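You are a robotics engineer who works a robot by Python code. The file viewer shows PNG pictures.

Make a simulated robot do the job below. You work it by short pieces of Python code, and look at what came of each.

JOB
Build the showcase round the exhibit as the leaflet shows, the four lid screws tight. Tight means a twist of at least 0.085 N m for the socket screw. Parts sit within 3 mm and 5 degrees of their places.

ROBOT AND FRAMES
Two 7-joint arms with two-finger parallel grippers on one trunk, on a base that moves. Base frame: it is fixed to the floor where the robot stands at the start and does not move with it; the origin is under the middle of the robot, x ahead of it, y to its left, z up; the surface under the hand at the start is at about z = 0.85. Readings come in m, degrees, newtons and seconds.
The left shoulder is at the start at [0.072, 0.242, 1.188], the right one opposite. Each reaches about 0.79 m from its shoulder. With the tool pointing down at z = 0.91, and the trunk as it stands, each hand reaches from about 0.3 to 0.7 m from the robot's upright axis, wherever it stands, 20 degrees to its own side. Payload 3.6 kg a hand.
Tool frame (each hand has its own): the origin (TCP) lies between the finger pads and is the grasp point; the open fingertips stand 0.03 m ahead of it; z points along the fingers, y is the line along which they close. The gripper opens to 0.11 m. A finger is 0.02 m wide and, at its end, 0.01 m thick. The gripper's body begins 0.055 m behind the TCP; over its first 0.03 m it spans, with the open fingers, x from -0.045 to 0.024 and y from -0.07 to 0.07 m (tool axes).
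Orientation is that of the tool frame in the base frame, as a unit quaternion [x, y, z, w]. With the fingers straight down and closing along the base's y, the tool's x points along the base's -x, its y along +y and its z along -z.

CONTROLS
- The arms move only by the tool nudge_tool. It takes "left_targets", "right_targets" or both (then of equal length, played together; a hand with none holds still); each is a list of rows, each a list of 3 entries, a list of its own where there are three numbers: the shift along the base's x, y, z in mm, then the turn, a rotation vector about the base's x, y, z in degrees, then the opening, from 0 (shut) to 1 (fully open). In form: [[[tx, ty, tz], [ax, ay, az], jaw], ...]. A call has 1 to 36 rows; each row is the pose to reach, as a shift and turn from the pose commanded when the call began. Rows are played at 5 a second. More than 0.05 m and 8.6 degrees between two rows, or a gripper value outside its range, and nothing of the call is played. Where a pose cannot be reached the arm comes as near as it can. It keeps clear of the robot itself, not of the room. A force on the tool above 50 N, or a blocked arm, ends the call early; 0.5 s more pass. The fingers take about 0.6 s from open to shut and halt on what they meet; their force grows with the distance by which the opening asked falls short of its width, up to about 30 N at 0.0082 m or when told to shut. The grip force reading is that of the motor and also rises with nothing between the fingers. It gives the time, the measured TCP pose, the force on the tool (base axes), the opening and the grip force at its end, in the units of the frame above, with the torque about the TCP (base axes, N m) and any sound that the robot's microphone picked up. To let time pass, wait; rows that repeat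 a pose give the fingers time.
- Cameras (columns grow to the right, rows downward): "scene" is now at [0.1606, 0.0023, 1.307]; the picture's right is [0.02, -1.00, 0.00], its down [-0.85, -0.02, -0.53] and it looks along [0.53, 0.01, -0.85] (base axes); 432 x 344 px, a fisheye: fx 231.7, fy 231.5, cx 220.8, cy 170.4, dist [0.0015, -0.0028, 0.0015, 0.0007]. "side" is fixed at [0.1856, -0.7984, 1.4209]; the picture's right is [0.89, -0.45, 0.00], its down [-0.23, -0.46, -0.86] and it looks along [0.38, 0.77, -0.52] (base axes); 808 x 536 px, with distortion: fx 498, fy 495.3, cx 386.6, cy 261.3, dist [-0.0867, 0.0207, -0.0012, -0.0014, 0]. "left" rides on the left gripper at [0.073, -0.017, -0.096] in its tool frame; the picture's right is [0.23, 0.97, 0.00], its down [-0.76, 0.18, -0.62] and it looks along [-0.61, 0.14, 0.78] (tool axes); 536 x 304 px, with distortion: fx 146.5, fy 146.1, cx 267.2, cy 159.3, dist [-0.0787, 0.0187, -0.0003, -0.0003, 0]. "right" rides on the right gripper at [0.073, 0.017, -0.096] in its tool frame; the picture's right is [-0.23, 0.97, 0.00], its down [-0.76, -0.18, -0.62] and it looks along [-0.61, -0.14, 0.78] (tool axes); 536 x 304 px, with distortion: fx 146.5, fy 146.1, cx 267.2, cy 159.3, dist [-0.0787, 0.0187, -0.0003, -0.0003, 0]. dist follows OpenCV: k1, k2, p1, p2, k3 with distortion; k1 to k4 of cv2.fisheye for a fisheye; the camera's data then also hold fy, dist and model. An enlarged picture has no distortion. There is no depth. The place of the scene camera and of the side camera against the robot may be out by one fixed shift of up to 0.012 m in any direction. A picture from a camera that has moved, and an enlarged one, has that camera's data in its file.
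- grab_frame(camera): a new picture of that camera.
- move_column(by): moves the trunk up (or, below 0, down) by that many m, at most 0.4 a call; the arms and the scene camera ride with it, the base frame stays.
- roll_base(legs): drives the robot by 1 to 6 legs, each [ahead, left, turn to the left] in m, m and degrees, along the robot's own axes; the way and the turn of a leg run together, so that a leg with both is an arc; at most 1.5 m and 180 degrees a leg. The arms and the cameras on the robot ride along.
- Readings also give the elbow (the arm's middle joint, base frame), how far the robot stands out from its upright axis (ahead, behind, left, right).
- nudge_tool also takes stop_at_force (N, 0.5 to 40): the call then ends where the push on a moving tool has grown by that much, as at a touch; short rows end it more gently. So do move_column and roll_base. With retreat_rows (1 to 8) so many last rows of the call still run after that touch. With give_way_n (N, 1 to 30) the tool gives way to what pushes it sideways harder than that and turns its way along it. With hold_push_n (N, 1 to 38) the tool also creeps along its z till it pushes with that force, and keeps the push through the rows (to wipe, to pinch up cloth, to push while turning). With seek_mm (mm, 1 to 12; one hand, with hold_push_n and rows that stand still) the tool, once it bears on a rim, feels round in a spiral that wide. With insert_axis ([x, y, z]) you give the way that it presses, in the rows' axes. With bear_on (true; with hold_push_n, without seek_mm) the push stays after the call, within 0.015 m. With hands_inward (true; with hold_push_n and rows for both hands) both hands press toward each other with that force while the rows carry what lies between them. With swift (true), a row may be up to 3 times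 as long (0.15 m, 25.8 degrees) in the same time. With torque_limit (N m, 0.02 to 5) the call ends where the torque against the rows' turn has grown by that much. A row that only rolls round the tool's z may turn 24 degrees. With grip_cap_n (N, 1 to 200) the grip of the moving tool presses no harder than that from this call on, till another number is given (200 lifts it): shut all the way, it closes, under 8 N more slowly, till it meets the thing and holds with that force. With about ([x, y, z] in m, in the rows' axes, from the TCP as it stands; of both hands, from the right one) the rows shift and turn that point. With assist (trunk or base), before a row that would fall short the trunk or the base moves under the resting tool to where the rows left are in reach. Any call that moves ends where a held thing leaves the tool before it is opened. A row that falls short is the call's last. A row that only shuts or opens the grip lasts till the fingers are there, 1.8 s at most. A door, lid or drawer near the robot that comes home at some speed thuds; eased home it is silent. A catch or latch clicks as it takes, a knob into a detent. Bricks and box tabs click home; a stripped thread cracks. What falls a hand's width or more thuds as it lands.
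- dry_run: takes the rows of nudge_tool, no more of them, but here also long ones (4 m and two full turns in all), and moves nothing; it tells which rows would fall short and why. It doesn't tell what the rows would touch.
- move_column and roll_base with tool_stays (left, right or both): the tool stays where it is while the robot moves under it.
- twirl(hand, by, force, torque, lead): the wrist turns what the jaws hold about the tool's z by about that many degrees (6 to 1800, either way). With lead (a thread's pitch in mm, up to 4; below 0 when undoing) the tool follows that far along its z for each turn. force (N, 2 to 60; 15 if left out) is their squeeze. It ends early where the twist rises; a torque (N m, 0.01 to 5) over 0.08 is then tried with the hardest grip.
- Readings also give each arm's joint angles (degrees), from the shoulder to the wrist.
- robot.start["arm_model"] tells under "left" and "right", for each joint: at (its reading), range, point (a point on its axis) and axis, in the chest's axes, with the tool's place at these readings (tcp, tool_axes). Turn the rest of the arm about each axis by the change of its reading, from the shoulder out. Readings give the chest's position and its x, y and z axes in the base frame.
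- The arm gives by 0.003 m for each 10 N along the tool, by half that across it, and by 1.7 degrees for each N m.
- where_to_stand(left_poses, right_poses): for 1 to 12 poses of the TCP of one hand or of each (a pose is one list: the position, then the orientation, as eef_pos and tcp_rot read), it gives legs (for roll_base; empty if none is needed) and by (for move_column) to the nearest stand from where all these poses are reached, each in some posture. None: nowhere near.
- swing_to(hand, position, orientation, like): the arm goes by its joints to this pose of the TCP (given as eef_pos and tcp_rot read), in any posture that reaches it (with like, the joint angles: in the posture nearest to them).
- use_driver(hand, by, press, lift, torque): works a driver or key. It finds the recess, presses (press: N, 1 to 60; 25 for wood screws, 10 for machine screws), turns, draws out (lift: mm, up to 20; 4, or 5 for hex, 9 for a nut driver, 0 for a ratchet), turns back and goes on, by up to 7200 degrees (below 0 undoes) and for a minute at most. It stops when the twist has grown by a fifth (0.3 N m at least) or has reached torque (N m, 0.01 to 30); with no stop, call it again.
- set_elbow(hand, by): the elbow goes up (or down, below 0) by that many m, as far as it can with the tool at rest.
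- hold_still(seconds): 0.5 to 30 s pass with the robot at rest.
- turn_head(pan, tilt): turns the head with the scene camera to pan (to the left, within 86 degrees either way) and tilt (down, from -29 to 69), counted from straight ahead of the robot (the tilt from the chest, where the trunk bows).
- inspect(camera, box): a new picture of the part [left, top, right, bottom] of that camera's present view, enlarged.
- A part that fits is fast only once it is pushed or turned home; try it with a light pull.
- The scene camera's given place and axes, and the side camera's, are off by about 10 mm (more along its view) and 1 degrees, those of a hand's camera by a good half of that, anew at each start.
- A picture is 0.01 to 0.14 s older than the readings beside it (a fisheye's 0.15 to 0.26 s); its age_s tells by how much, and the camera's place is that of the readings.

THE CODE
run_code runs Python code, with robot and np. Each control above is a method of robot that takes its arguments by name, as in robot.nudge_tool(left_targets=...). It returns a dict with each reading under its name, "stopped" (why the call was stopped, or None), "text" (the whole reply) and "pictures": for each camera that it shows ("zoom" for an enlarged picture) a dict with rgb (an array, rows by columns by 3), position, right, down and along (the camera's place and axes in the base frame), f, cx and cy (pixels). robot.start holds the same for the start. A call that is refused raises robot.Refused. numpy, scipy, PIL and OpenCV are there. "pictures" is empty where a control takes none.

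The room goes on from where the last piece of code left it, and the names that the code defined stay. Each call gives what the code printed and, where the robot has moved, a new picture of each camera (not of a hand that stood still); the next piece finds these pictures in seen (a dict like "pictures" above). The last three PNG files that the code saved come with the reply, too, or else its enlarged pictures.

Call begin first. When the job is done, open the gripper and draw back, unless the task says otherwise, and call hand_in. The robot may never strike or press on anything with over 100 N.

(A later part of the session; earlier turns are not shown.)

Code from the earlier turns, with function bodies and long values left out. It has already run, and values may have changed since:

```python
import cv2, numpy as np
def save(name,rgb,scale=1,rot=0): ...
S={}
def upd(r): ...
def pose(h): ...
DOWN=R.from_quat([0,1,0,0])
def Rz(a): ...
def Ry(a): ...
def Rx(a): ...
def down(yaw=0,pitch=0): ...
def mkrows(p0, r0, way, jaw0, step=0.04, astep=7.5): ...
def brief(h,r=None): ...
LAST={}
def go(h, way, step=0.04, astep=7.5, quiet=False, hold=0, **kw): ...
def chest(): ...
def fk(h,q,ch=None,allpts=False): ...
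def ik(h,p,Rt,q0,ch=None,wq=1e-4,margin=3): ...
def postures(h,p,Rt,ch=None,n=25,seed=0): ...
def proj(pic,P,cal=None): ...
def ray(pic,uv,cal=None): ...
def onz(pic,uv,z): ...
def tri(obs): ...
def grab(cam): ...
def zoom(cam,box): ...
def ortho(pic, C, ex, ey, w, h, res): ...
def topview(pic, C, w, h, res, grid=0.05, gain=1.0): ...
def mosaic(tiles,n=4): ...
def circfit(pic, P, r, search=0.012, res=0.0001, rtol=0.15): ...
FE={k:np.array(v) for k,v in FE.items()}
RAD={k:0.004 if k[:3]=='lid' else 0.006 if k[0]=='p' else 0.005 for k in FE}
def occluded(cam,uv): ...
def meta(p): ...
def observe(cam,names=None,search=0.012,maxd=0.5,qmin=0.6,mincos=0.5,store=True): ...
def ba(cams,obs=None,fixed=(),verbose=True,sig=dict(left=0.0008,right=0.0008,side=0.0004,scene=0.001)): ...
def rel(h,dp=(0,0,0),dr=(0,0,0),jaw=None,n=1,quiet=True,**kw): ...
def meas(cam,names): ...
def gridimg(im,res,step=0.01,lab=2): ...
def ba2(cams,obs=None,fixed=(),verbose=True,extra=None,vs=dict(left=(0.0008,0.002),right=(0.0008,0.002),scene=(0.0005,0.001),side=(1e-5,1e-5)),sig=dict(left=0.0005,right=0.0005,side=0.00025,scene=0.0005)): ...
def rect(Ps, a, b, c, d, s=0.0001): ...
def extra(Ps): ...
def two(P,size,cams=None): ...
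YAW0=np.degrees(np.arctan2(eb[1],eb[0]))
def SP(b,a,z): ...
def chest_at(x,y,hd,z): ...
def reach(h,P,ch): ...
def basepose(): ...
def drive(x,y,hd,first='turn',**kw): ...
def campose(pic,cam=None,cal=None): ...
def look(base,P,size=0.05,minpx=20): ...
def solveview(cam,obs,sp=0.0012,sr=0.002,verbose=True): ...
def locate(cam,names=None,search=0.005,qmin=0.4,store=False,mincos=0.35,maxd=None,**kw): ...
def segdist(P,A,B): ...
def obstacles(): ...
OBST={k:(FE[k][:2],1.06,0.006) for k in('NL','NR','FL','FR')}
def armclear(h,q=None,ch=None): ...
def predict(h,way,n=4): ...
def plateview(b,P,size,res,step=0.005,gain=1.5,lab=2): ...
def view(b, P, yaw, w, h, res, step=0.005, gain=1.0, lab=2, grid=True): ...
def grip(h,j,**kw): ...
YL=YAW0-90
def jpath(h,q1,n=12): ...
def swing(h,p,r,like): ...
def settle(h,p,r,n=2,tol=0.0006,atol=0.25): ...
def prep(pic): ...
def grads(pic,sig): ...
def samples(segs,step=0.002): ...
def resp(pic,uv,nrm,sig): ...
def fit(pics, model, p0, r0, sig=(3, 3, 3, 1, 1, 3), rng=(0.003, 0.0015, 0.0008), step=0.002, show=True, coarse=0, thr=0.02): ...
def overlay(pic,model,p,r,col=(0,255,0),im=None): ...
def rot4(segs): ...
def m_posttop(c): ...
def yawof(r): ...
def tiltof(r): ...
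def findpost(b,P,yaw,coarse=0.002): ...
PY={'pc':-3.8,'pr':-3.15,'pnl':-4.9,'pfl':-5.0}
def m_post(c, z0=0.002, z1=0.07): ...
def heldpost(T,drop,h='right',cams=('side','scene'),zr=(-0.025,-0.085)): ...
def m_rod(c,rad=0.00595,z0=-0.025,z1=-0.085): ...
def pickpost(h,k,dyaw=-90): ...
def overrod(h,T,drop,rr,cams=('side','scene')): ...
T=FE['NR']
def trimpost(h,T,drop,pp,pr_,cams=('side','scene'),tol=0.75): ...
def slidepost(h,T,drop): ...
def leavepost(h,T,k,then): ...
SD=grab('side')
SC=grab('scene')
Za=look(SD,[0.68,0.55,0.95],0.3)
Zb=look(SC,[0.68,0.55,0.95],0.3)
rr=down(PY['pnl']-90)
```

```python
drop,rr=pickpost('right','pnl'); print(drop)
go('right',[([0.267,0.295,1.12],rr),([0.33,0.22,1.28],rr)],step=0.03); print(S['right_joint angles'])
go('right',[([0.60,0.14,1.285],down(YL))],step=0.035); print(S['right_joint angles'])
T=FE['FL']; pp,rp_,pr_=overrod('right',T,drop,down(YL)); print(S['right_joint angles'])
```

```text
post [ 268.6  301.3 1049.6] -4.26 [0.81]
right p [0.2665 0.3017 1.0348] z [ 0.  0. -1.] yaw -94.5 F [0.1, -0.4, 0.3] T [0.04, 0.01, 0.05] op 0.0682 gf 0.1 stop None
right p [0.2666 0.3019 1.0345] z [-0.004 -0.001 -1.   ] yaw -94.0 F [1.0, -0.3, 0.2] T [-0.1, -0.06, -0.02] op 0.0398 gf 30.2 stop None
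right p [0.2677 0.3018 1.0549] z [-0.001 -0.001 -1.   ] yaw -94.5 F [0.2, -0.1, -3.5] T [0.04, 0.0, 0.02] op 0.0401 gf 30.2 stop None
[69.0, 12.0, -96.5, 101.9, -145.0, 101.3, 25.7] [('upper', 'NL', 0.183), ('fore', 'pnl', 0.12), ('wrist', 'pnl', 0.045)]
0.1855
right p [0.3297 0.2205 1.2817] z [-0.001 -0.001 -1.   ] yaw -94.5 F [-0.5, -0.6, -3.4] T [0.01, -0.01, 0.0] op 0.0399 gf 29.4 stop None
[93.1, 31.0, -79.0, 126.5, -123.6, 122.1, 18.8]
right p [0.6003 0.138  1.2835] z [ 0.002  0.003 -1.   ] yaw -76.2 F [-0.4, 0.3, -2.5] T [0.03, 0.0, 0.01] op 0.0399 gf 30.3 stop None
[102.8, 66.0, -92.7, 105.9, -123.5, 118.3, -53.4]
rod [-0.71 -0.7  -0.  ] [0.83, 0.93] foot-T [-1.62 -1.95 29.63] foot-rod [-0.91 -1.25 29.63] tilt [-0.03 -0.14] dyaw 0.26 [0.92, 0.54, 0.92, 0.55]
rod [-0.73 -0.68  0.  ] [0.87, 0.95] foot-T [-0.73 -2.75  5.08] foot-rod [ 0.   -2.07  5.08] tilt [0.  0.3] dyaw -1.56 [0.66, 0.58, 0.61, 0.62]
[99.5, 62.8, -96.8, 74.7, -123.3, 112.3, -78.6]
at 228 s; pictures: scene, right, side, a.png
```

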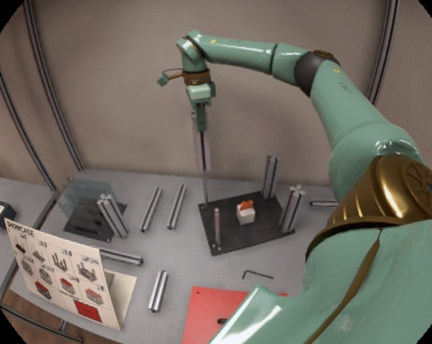

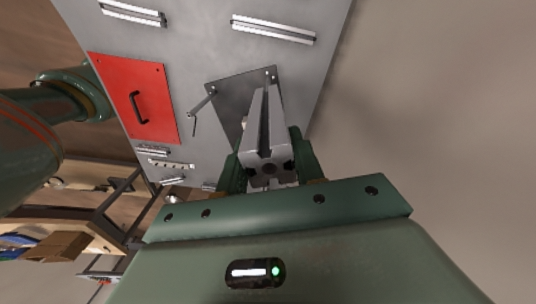

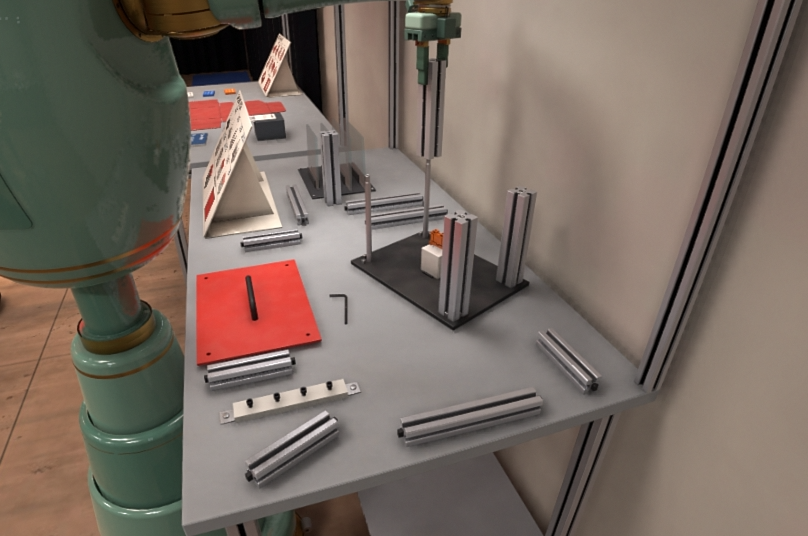

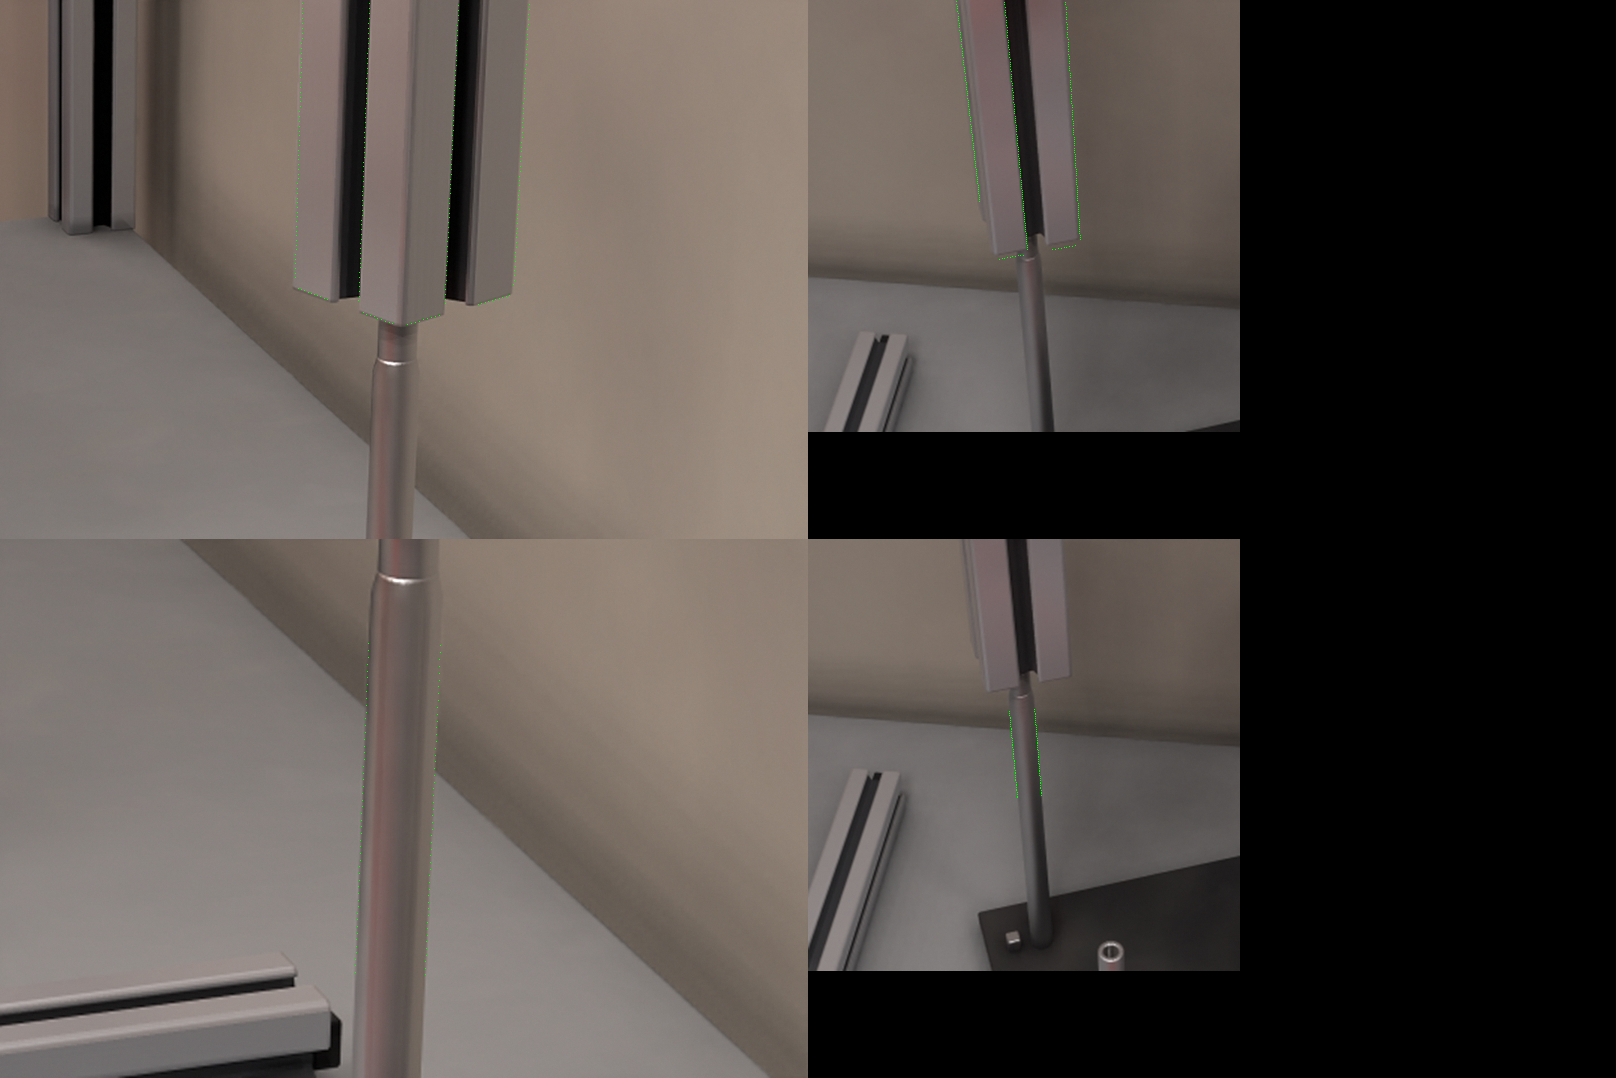

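```python
for k in('FR','NR'): RAD[k]=0.0064; FE[k]=FE[k]*[1,1,0]+[0,0,1.0605]
RAD['pfl']=0.0064
def heldpost(T,drop,h='right',cams=('side','scene'),zr=(-0.025,-0.085),skip=()):
    p,q=pose(h); foot=p+q.apply([0,0,drop]); r0=q*DOWN.inv()
    r0=r0*Rz(90*round((YAW0-yawof(r0))/90))
    bs=[grab(c) if c=='side' else locate(c,[k for k in FE if np.linalg.norm(FE[k]-T)>0.01 and k not in skip],qmin=0.45,sr=0.004,verbose=VERB) for c in cams]
    pics=[look(b,foot+[0,0,0.005],0.13) for b in bs]+[look(b,foot+[0,0,0.10],0.13) for b in bs]
    rp=[look(b,T+[0,0,np.mean(zr)],0.09) for b in bs]
    pr_,_=fit(rp,lambda c:m_rod(c,z0=zr[0],z1=zr[1]),T,Rz(0),sig=(3,3,0.001,0.001,0.001,0.001),rng=(0.002,0.001)); q1=LAST['fitq']; ims=LAST['ims']
    pp,rp_=fit(pics,lambda c:m_post(c,0.002,0.145),foot,r0,sig=(3,3,3,0.5,0.5,0.5),rng=(0.0015,0.001,0.001),coarse=0.003,thr=0.012)
    print('rod',np.round((pr_-T)*1000,2),q1,'foot-T',np.round((pp-T)*1000,2),'foot-rod',np.round((pp-pr_)*1000,2),'tilt',tiltof(rp_),'dyaw',round(yawof(rp_)-YAW0,2),LAST['fitq'])
    LAST['ims']=LAST['ims'][:len(cams)]+ims
    return pp,rp_,pr_
VERB=True
pp,rp_,pr_=heldpost(T,drop); save('a',mosaic(LAST['ims'][:2],2)); save('b',mosaic(LAST['tiles'],8))
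```

```text
scene view shift [-0.19  0.23 -0.42] turn [ 0.06 -0.01  0.  ] ['lid1 0.09', 'pfl 0.08', 'NL 0.02', 'NR 0.21', 'FR 0.23']
rod [-0.2   0.16 -0.  ] [0.85, 0.93] foot-T [-0.48 -1.71  4.32] foot-rod [-0.28 -1.87  4.32] tilt [0.43 1.05] dyaw 0.05 [0.9, 0.29, 0.81, 0.31]
at 228 s; pictures: a.png, b.png
```

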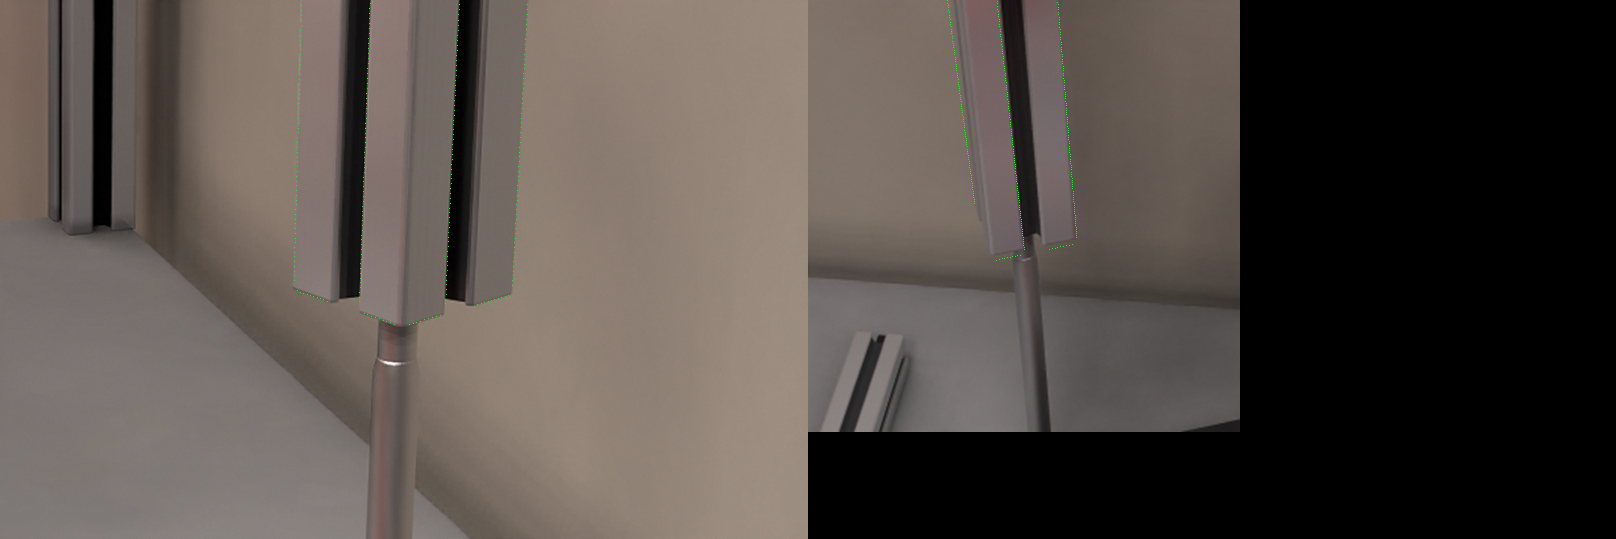

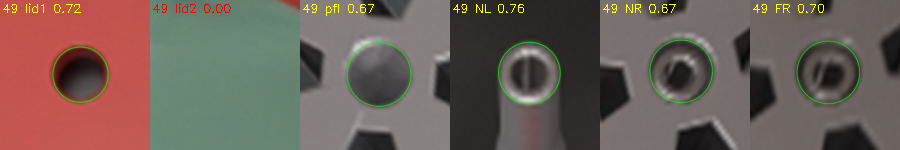

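```python
def multifit(pics,model,p0,r0,starts,**kw):
    best=None
    for d in starts:
        p,r=fit(pics,model,np.array(p0)+d,r0,show=False,**kw); q=LAST['fitq']
        if best is None or sum(q)>sum(best[2]): best=(p,r,q)
    p,r,LAST['fitq']=best; LAST['ims']=[overlay(pic,model,p,r) for pic in pics]; return p,r
def heldpost(T,drop,h='right',cams=('side','scene'),zr=(-0.025,-0.085),skip=()):
    p,q=pose(h); foot=p+q.apply([0,0,drop]); r0=q*DOWN.inv()
    r0=r0*Rz(90*round((YAW0-yawof(r0))/90))
    bs=[grab(c) if c=='side' else locate(c,[k for k in FE if np.linalg.norm(FE[k]-T)>0.01 and k not in skip],qmin=0.45,sr=0.004,verbose=VERB) for c in cams]
    pics=[look(b,foot+[0,0,0.005],0.13) for b in bs]+[look(b,foot+[0,0,0.10],0.13) for b in bs]
    rp=[look(b,T+[0,0,np.mean(zr)],0.09) for b in bs]
    pr_,_=fit(rp,lambda c:m_rod(c,z0=zr[0],z1=zr[1]),T,Rz(0),sig=(3,3,0.001,0.001,0.001,0.001),rng=(0.002,0.001)); q1=LAST['fitq']; ims=LAST['ims']
    M=lambda c:m_post(c,0.002,0.145)
    p1,r1=fit(pics[0::2],M,foot,r0,sig=(2,2,2,0.5,0.5,0.5),rng=(0.003,0.0015,0.001),thr=0.012,show=False)
    v=p1-campose(bs[0])[0]; v/=np.linalg.norm(v)
    pp,rp_=multifit(pics,M,p1,r1,[v*s for s in(-0.003,-0.0015,0,0.0015,0.003,0.0045)],sig=(3,3,3,0.5,0.5,0.5),rng=(0.0015,0.001,0.001),thr=0.012)
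    print('rod',np.round((pr_-T)*1000,2),q1,'foot-T',np.round((pp-T)*1000,2),'read',np.round((foot-T)*1000,1),'foot-rod',np.round((pp-pr_)*1000,2),'tilt',tiltof(rp_),'dyaw',round(yawof(rp_)-YAW0,2),LAST['fitq'])
    LAST['ims']=LAST['ims'][:len(cams)]+ims
    return pp,rp_,pr_
VERB=False
pp,rp_,pr_=heldpost(T,drop); save('a',mosaic(LAST['ims'][:2],2))
```

```text
rod [-0.18  0.18 -0.  ] [0.87, 0.92] foot-T [-2.29 -4.43  5.67] read [ 0.8 -1.4  4.1] foot-rod [-2.11 -4.62  5.67] tilt [0.   0.33] dyaw 0.32 [0.89, 0.56, 0.95, 0.6]
at 228 s; pictures: a.png
```

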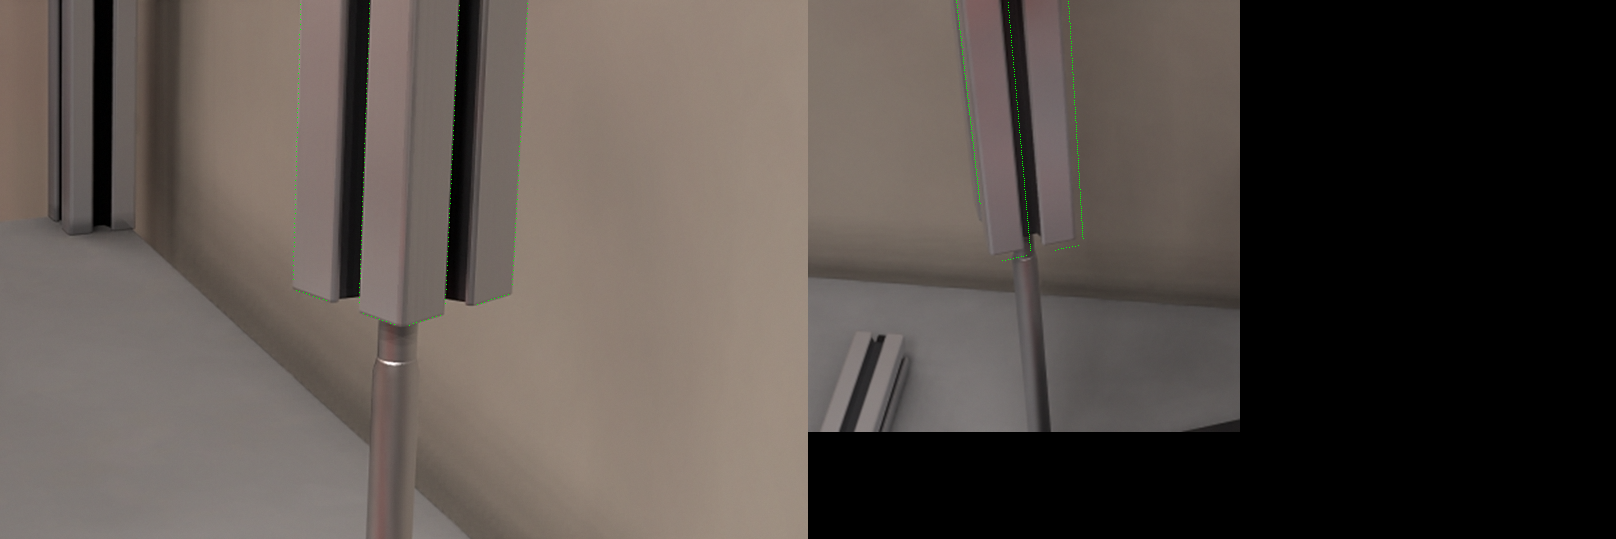

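```python
def wait(t=0.6): 
    r=upd(robot.hold_still(seconds=t)); LAST['r']=r; return r
brief('right'); wait(1.0); brief('right')
pp,rp_,pr_=heldpost(T,drop); save('a',mosaic(LAST['ims'][:2],2))
```

```text
right p [0.7378 0.1085 1.2496] z [-0.001 -0.007 -1.   ] yaw -76.2 F [-0.7, 0.6, -3.5] T [0.01, 0.04, 0.01] op 0.0399 gf 30.0 stop None
right p [0.7379 0.1084 1.2498] z [ 0.001 -0.006 -1.   ] yaw -76.2 F [-0.5, -0.4, -2.2] T [0.01, 0.01, -0.01] op 0.0399 gf 29.5 stop None
rod [-0.2   0.15 -0.  ] [0.88, 0.92] foot-T [-1.67 -4.1   5.39] read [ 1.1 -1.2  4.3] foot-rod [-1.47 -4.25  5.39] tilt [0.06 0.33] dyaw 0.32 [0.85, 0.59, 0.94, 0.61]
at 229 s; pictures: scene, side, a.png
```

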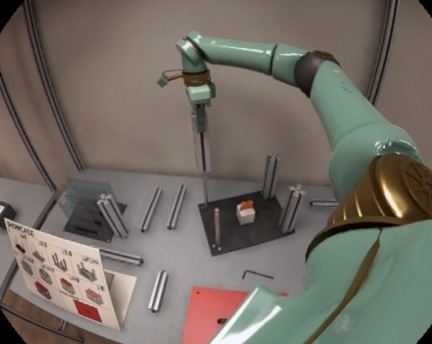

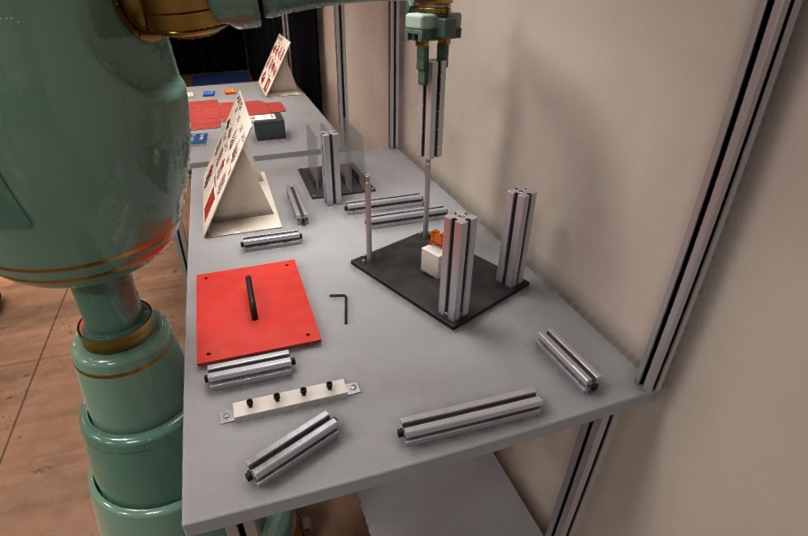

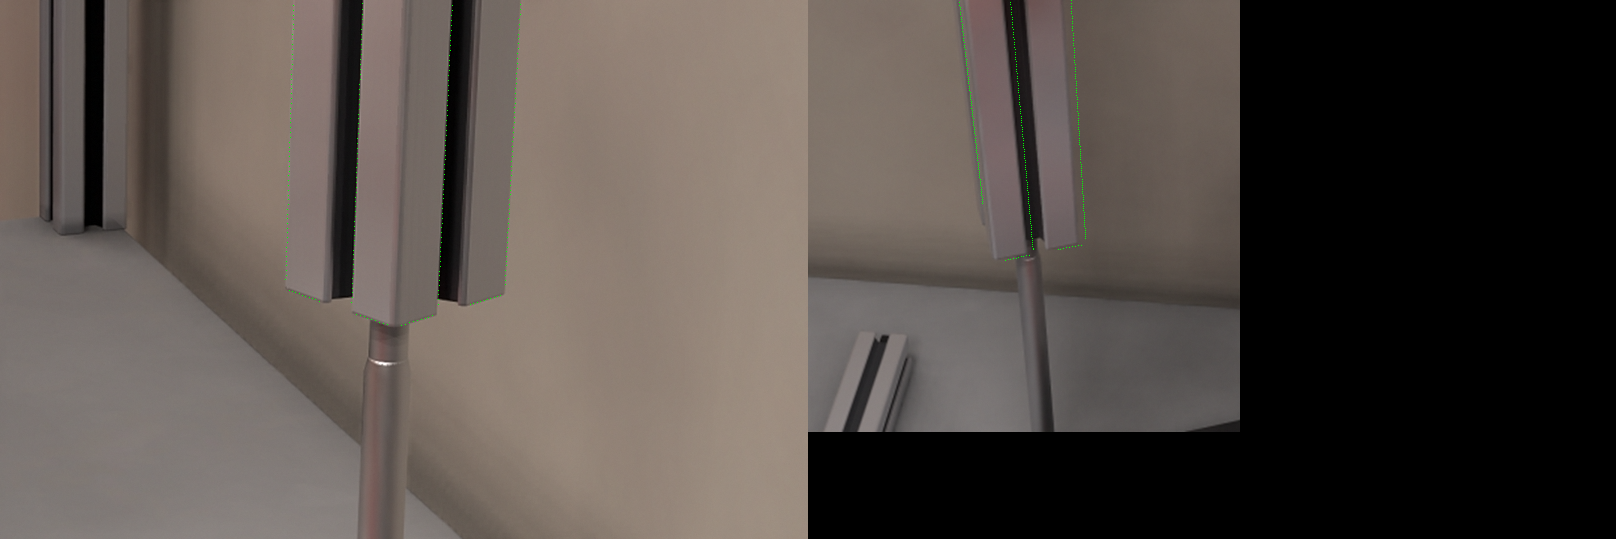

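```python
def edgescore(pics,model,p,r,step=0.002):
    out=[]
    for pic in pics:
        segs=model(r.inv().apply(campose(pic)[0]-p))
        if not len(segs): out.append(0); continue
        P,D=samples(segs,step); W=p+r.apply(P); uv=proj(pic,W); t=proj(pic,W+r.apply(D)*0.001)-uv
        t/=np.linalg.norm(t,axis=1,keepdims=True)+1e-9; n=np.stack([-t[:,1],t[:,0]],1); H,Wd=pic['rgb'].shape[:2]
        ok=(uv[:,0]>3)&(uv[:,0]<Wd-4)&(uv[:,1]>3)&(uv[:,1]<H-4)
        if 'hide' in pic: ok&=~pic['hide'](W)
        out.append(round(float(np.sqrt(np.minimum(resp(pic,uv[ok][None],n[ok][None],1.0),0.1)/0.1).mean()),2) if ok.sum() else 0)
    return out
def multifit(pics,model,p0,r0,starts,dbg=False,**kw):
    best=None
    for d in starts:
        p,r=fit(pics,model,np.array(p0)+d,r0,show=False,**kw); q=edgescore(pics,model,p,r)
        if dbg: print(np.round(d*1000,1),np.round((p-p0)*1000,2),q,LAST['fitq'])
        if best is None or sum(q)>sum(best[2]): best=(p,r,q)
    p,r,LAST['fitq']=best; LAST['ims']=[overlay(pic,model,p,r) for pic in pics]; return p,r
_mf=multifit
multifit=lambda *a,**k:_mf(*a,dbg=True,**k)
pp,rp_,pr_=heldpost(T,drop); save('a',mosaic(LAST['ims'][:2],2)); multifit=_mf
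```

```text
[-1.5 -2.4  1. ] [-1.35 -2.03  0.71] [0.8, 0.44, 0.86, 0.44] [0.87, 0.58, 0.94, 0.6]
[-0.7 -1.2  0.5] [-1.36 -2.04  0.7 ] [0.81, 0.44, 0.86, 0.44] [0.87, 0.59, 0.94, 0.6]
[ 0.  0. -0.] [ 0.58  0.44 -0.05] [0.79, 0.71, 0.83, 0.7] [0.76, 0.61, 0.85, 0.64]
[ 0.7  1.2 -0.5] [ 0.59  0.45 -0.06] [0.79, 0.71, 0.83, 0.7] [0.78, 0.6, 0.86, 0.64]
[ 1.5  2.4 -1. ] [ 1.41  2.17 -0.77] [0.83, 0.76, 0.82, 0.73] [0.89, 0.37, 0.82, 0.33]
[ 2.2  3.6 -1.4] [ 1.4   2.17 -0.78] [0.83, 0.75, 0.82, 0.73] [0.89, 0.37, 0.82, 0.33]
rod [-0.19  0.15 -0.  ] [0.83, 0.92] foot-T [1.11 0.14 3.87] read [ 1.1 -1.2  4.3] foot-rod [ 1.3  -0.01  3.87] tilt [0.03 0.26] dyaw -0.3 [0.83, 0.76, 0.82, 0.73]
at 229 s; pictures: a.png
```

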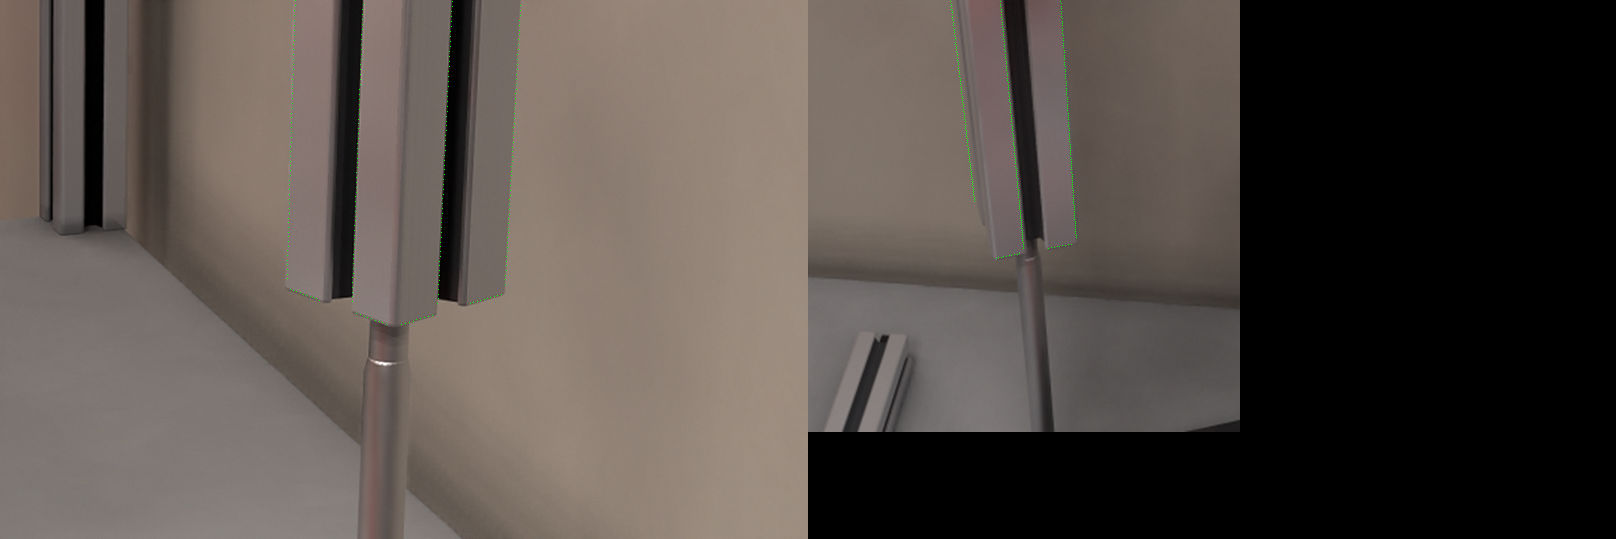

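```python
_hp=heldpost
def heldpost(*a,**k):
    wait(0.5); return _hp(*a,**k)
if trimpost('right',T,drop,pp,pr_,tol=0.8): print(slidepost('right',T,drop))
SD=grab('side'); SC=grab('scene')
save('a',np.hstack([look(SD,[T[0],T[1],0.87],0.09)['rgb'][50:482],look(SC,[T[0],T[1],0.87],0.09)['rgb']]))
```

```text
rod [-0.19  0.18 -0.  ] [0.9, 0.9] foot-T [-0.08 -0.06  3.55] read [-2.1 -2.9  3.1] foot-rod [ 0.11 -0.24  3.55] tilt [-0.02  0.26] dyaw -0.22 [0.8, 0.75, 0.82, 0.72]
right p [0.7374 0.1075 1.2155] z [-0.002  0.001 -1.   ] yaw -76.2 F [0.1, 0.7, -2.3] T [0.17, 0.03, 0.01] op 0.0399 gf 29.8 stop None
right p [0.7375 0.1096 1.1535] z [ 0.001 -0.006 -1.   ] yaw -76.4 F [0.0, -0.2, -3.8] T [0.04, -0.06, 0.04] op 0.0399 gf 30.1 stop None
right p [0.7357 0.1081 1.0954] z [ 0.001 -0.006 -1.   ] yaw -76.4 F [1.2, 1.2, -2.9] T [0.1, -0.02, -0.01] op 0.0399 gf 29.9 stop None
right p [0.7371 0.107  1.0585] z [ 0.002 -0.004 -1.   ] yaw -76.4 F [2.4, 0.6, -2.9] T [0.11, 0.06, 0.01] op 0.0399 gf 30.2 stop None
right p [0.7364 0.1077 1.0465] z [ 0.001 -0.006 -1.   ] yaw -76.4 F [1.6, -0.2, -1.6] T [-0.02, -0.12, 0.0] op 0.0399 gf 29.5 stop stopped in row 11 (right hand): the force on the tool changed by as much as was asked; the commanded pose now lies on the row's line, as far along as the tool got
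foot z 0.861
True
at 245 s; pictures: scene, right, side, a.png
```

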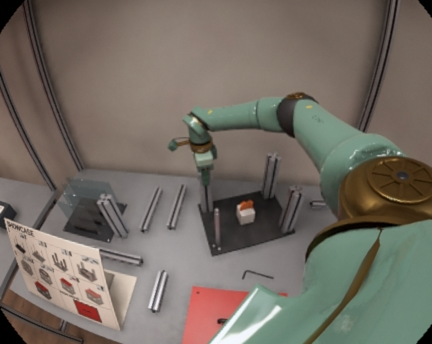

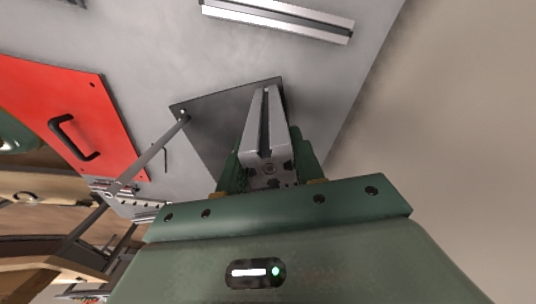

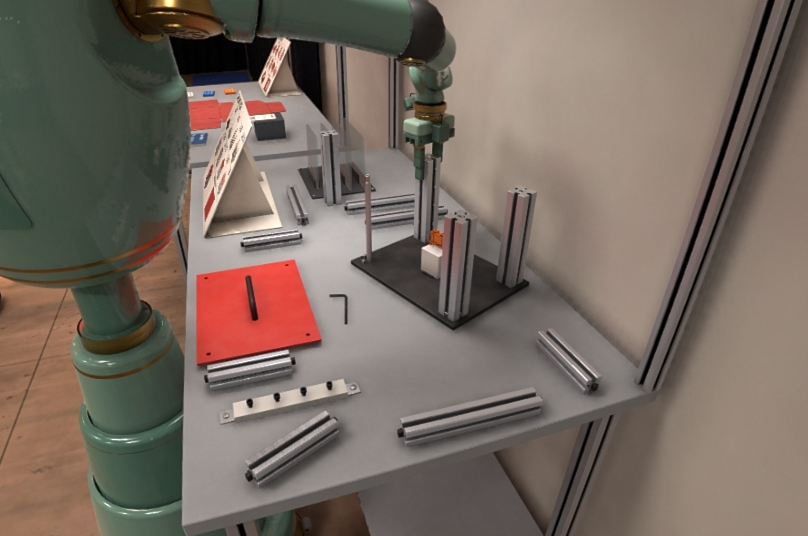

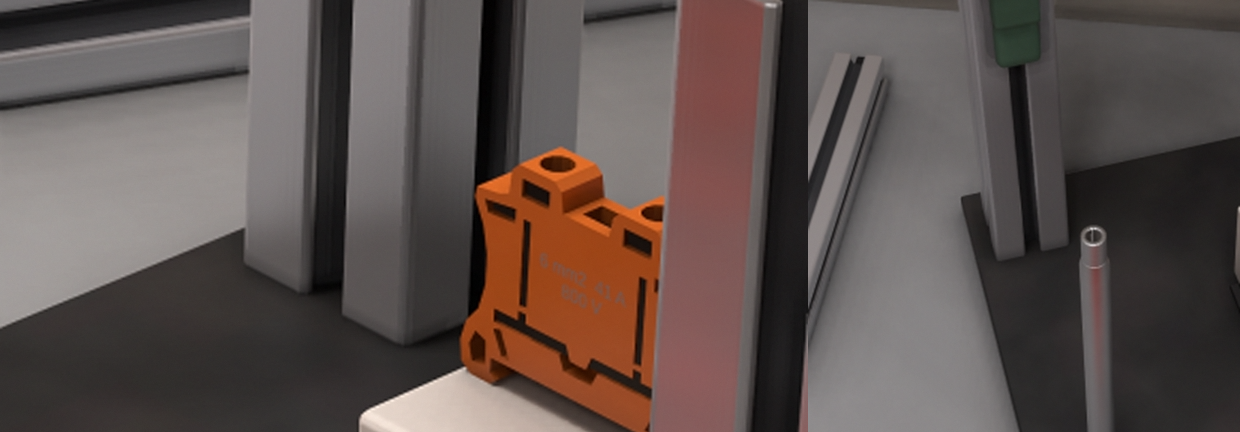

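```python
leavepost('right',T,'FL',([0.66,0.18,1.22],down(YL)))
RAD['FL']=0.0064; FE['FL']=FE['FL']*[1,1,0]+[0,0,1.0605]
drive(0.083,0.20,50); brief('right')
rr=down(PY['pfl']-90)
predict('right',[([0.623,0.423,1.16],rr),([0.623,0.423,1.035],rr)])
go('right',[([0.623,0.423,1.17],rr)]); print(S['right_joint angles'],armclear('right'))
```

```text
right p [0.7352 0.1078 1.0457] z [ 0.001 -0.006 -1.   ] yaw -76.4 F [0.5, -0.1, -0.8] T [0.04, 0.0, 0.01] op 0.0569 gf 0.1 stop None
right p [0.6611 0.1812 1.2192] z [-0.001  0.006 -1.   ] yaw -76.4 F [-1.0, 0.7, -1.0] T [0.01, 0.0, 0.03] op 0.0569 gf 0.2 stop None
post [ 735.7  107.6 1061. ] 12.26 [0.61]
base [0.0847, 0.2043, 50.3] None
right p [0.6796 0.342  1.2195] z [-0.     0.003 -1.   ] yaw -76.2 F [0.3, 0.1, -0.8] T [-0.01, 0.04, 0.01] op 0.0569 gf 0.0 stop None
[0.623 0.423 1.16 ] [  86.   43.  -92.   82. -124.  100.  -27.] err 0.0000 ('wrist', 'pfl', 0.148)
[0.623 0.423 1.035] [  72.   38.  -93.   71. -125.   85.  -24.] err 0.0000 ('wrist', 'pfl', 0.023)
right p [0.6249 0.4204 1.1704] z [-0.003  0.003 -1.   ] yaw -94.9 F [0.4, -0.6, -0.2] T [0.0, 0.01, 0.01] op 0.0569 gf 0.1 stop None
[85.0, 43.5, -89.3, 82.4, -126.2, 103.4, -28.1] [('upper', 'NL', 0.265), ('fore', 'pfl', 0.234), ('wrist', 'pfl', 0.159)]
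at 251 s; pictures: scene, right, left, side, 742_zoom.png
```

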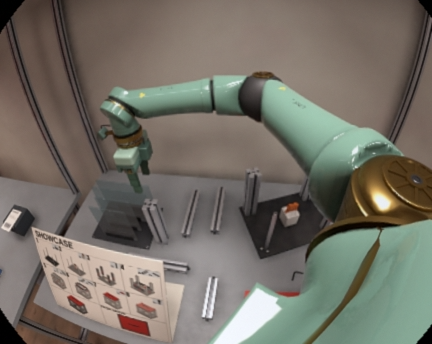

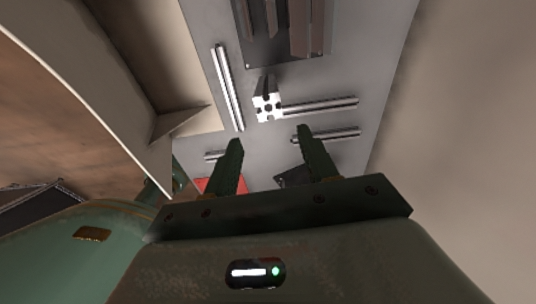

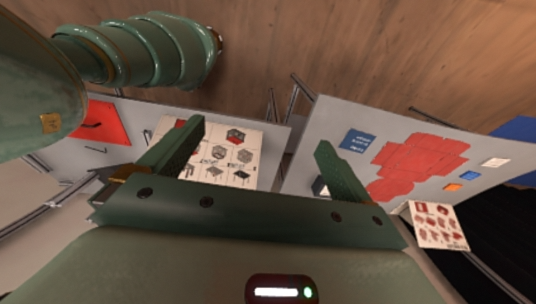

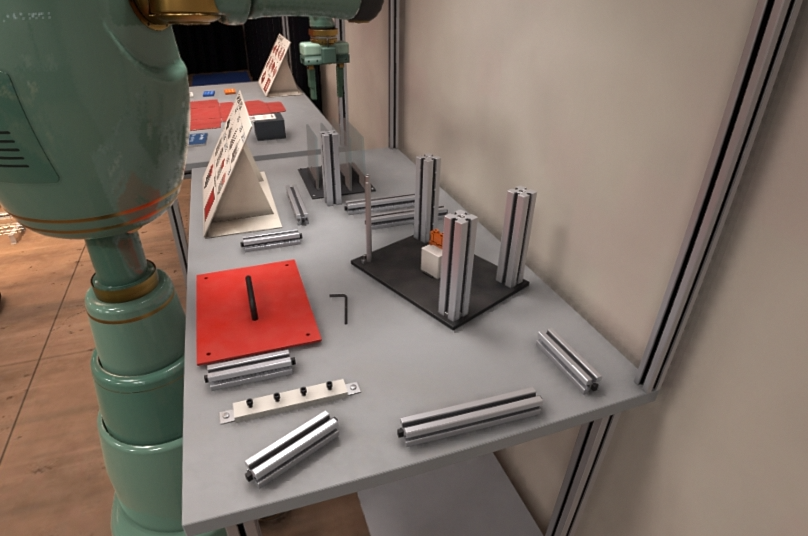

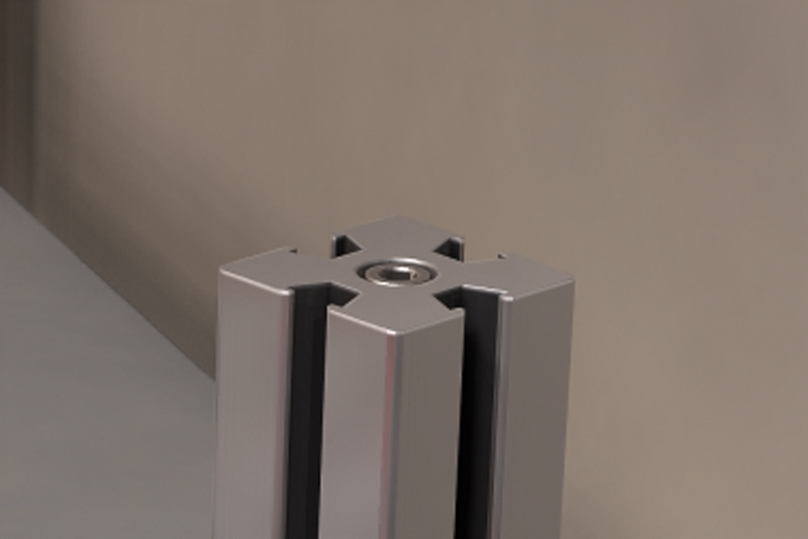

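```python
drop,rr=pickpost('right','pfl'); print(drop)
go('right',[([0.621,0.42,1.14],rr),([0.62,0.36,1.285],rr),([0.60,0.27,1.285],down(YL))],step=0.03); print(S['right_joint angles'])
drive(0.063,0.04,45); brief('right'); upd(robot.turn_head(pan=-48,tilt=42))
T=FE['NL']; pp,rp_,pr_=overrod('right',T,drop,down(YL)); print(S['right_joint angles'])
```

```text
post [ 626.2  422.2 1049.1] -4.98 [0.77]
Traceback (most recent call last):
  File "code60", line 2, in <module>
    drop,rr=pickpost('right','pfl'); print(drop)
            ~~~~~~~~^^^^^^^^^^^^^^^
  File "code48", line 6, in pickpost
    if np.linalg.norm(p[:2]-P[:2])>0.003: raise Exception('post not where expected')
                                          ^^^^^^^^^^^^^^^^^^^^^^^^^^^^^^^^^^^^^^^^^^
Exception: post not where expected
at 252 s; pictures: scene, right, side, 748_zoom.png
```

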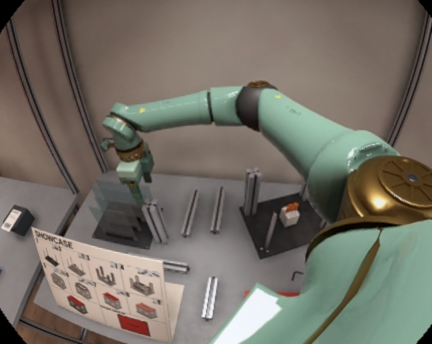

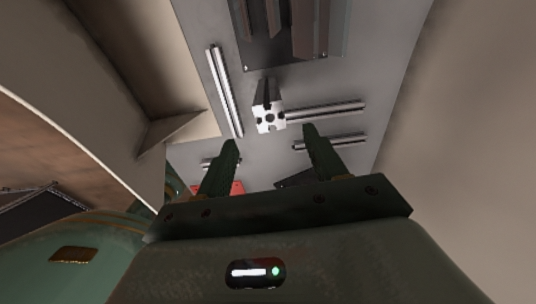

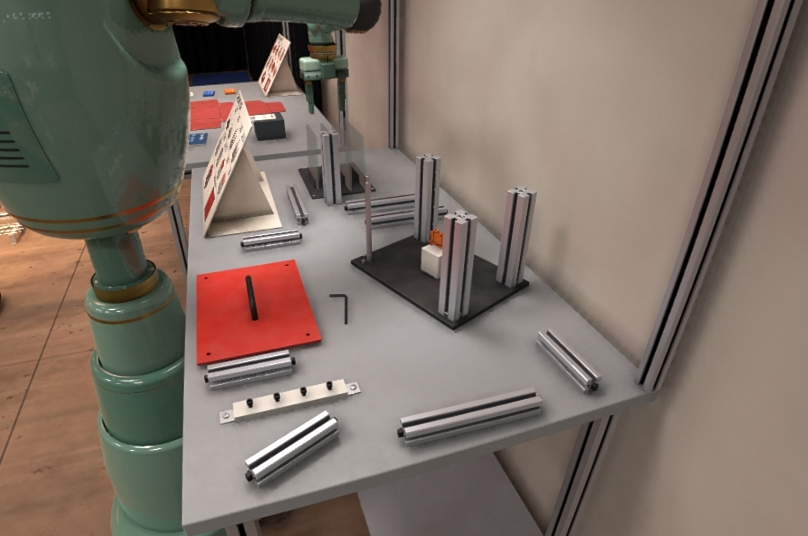

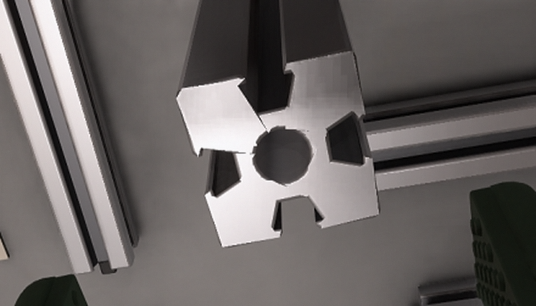

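```python
wait(0.5); b0=grab('right'); POSEKEYS=('position','right','down','along')
def seen_fixed():
    b=grab('right'); z=look(b,FE['pfl'],0.065); z2=dict(z); z2.update({k:b0[k] for k in POSEKEYS})
    p,r=fit([z],m_posttop,FE['pfl'],Rz(-5),sig=(3,3,3,0.01,0.01,10),step=0.001,coarse=0.004,rng=(0.001,0.0006),show=False)
    # the same measure, in the first picture's camera pose
    c,Rc=campose(z); c0,Rc0=campose(b0); pf=c0+Rc0@(Rc.T@(p-c))
    return p,pf,yawof(r)
cum=np.zeros(3); p0,pf0,_=seen_fixed(); t0=pose('right')[0]
for d in [(0,0,0),(0.5,0,0),(0.5,0,0),(0.5,0,0),(0,0.5,0),(0,0.5,0),(0,0,-2),(0,0,-2),(0,0,-2),(-1,0,0),(0,-1,0),(0,0,6)]:
    rel('right',d); wait(0.5); cum+=d; p,pf,y=seen_fixed()
    print(cum,'true',np.round((pf0-pf)*1000,2),'read',np.round((pose('right')[0]-t0)*1000,1),'post',np.round(p*1000,1),round(y,2))
```

```text
[0. 0. 0.] true [ 0.11 -0.14 -0.08] read [0.2 0.  0. ] post [ 626.5  422.7 1049.4] -4.98
[0.5 0.  0. ] true [ 0.03 -0.15 -0.17] read [0.1 0.  0. ] post [ 626.5  422.8 1049.6] -4.97
[1. 0. 0.] true [ 1.28  0.36 -0.18] read [ 2.4 -1.  -1.9] post [ 624.1  423.3 1048.4] -5.02
[1.5 0.  0. ] true [1.6  0.87 0.46] read [ 2.7 -0.6 -1.4] post [ 624.1  423.2 1048.3] -5.04
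[1.5 0.5 0. ] true [1.55 0.76 0.26] read [ 2.7 -0.6 -1.4] post [ 624.1  423.3 1048.5] -5.03
[1.5 1.  0. ] true [1.56 0.74 0.22] read [ 2.7 -0.6 -1.4] post [ 624.1  423.4 1048.5] -5.04
[ 1.5  1.  -2. ] true [ 1.94  1.26 -1.06] read [ 3.   1.1 -2. ] post [ 624.8  422.6 1048.8] -4.91
[ 1.5  1.  -4. ] true [ 1.5   1.4  -3.91] read [ 1.8  0.7 -3.9] post [ 623.4  423.2 1048.1] -5.06
[ 1.5  1.  -6. ] true [ 1.78  1.88 -5.27] read [ 1.7  1.2 -4.7] post [ 624.2  422.2 1049. ] -4.8
[ 0.5  1.  -6. ] true [ 1.17  0.93 -6.11] read [ 3.  -0.9 -7.1] post [ 625.2  422.2 1048.8] -4.84
[ 0.5  0.  -6. ] true [ 1.17  1.06 -5.94] read [ 3.  -0.9 -7. ] post [ 625.2  422.  1048.7] -4.96
[0.5 0.  0. ] true [ 0.85  1.23 -0.02] read [ 1.  -0.4 -2.2] post [ 625.5  422.8 1048.8] -4.92
at 264 s; pictures: scene, side, 793_zoom.png, 797_zoom.png, 801_zoom.png
```

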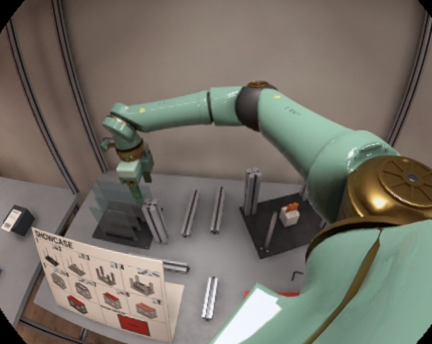

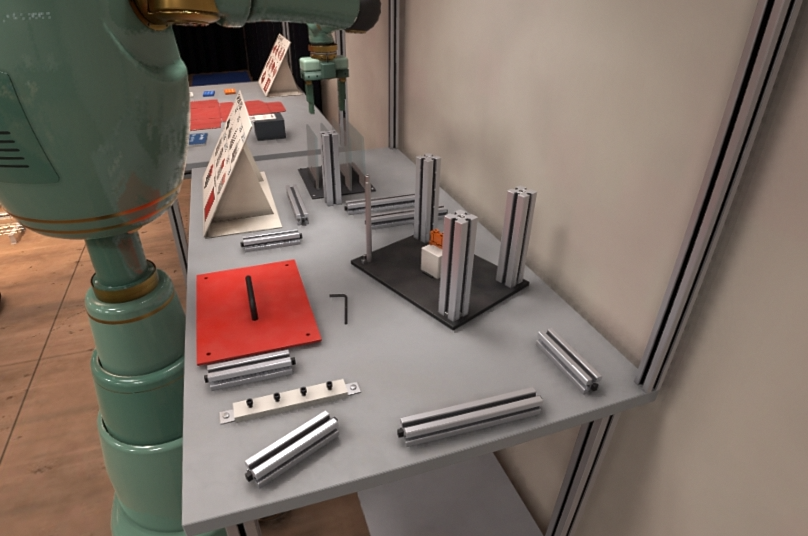

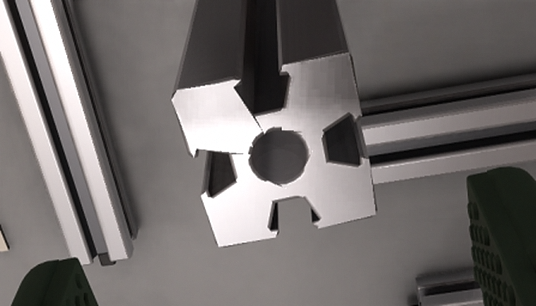

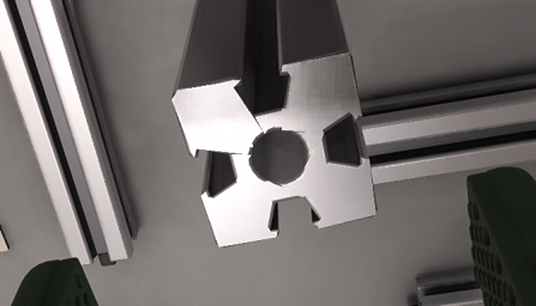

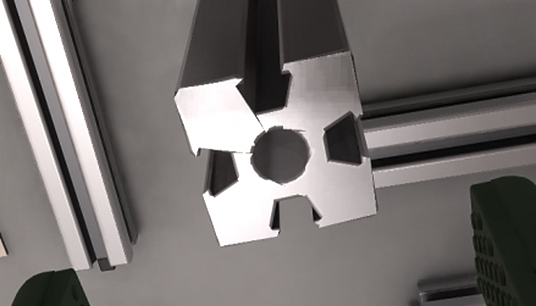

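```python
FE['pfl']=np.array([0.6248,0.4227,1.0488])
drop,rr=pickpost('right','pfl'); print(drop)
go('right',[([0.621,0.42,1.14],rr),([0.62,0.36,1.285],rr),([0.60,0.27,1.285],down(YL))],step=0.03); print(S['right_joint angles'])
drive(0.063,0.04,45); brief('right'); upd(robot.turn_head(pan=-48,tilt=42))
T=FE['NL']; pp,rp_,pr_=overrod('right',T,drop,down(YL)); print(S['right_joint angles'])
```

```text
post [ 623.7  423.1 1048.7] -4.93 [0.8]
right p [0.6248 0.4243 1.0357] z [-0.009 -0.002 -1.   ] yaw -94.6 F [0.5, -0.4, -0.4] T [-0.01, 0.01, -0.01] op 0.0682 gf 0.0 stop None
right p [0.6242 0.4233 1.0339] z [-0.006  0.003 -1.   ] yaw -94.6 F [-0.2, 0.2, -0.9] T [-0.03, -0.01, 0.01] op 0.0399 gf 29.8 stop None
right p [0.6255 0.4226 1.056 ] z [ 0.002 -0.009 -1.   ] yaw -95.1 F [-0.1, -0.7, -3.0] T [0.07, 0.0, -0.02] op 0.0399 gf 30.0 stop None
[72.5, 38.6, -89.7, 73.1, -127.5, 89.6, -25.2] [('upper', 'NL', 0.212), ('fore', 'pfl', 0.119), ('wrist', 'pfl', 0.044)]
0.18490000000000006
right p [0.5997 0.27   1.2838] z [ 0.001  0.004 -1.   ] yaw -76.0 F [-0.8, 0.6, -2.5] T [0.0, 0.0, -0.02] op 0.0399 gf 29.3 stop None
[104.0, 71.0, -92.9, 113.6, -122.9, 119.1, -51.2]
base [0.0623, 0.0384, 44.9] None
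right p [0.5826 0.0575 1.2851] z [-0.     0.006 -1.   ] yaw -81.5 F [-0.2, 0.5, -2.5] T [-0.01, -0.01, 0.0] op 0.0399 gf 30.1 stop None
rod [-0.08  0.25  0.  ] [0.92, 0.92] foot-T [-0.58 -0.61 28.43] read [-0.4 -0.6 29.7] foot-rod [-0.51 -0.86 28.43] tilt [-0.01  0.  ] dyaw 0.39 [0.85, 0.95, 0.91, 0.91]
rod [-0.07  0.26 -0.  ] [0.93, 0.95] foot-T [-0.28 -0.06  5.83] read [-0.7  1.9  7. ] foot-rod [-0.22 -0.32  5.83] tilt [0.08 0.02] dyaw 0.43 [0.93, 0.96, 0.89, 0.94]
[99.2, 69.5, -93.4, 115.3, -122.9, 113.3, -50.2]
at 281 s; pictures: scene, right, left, side, a.png
```

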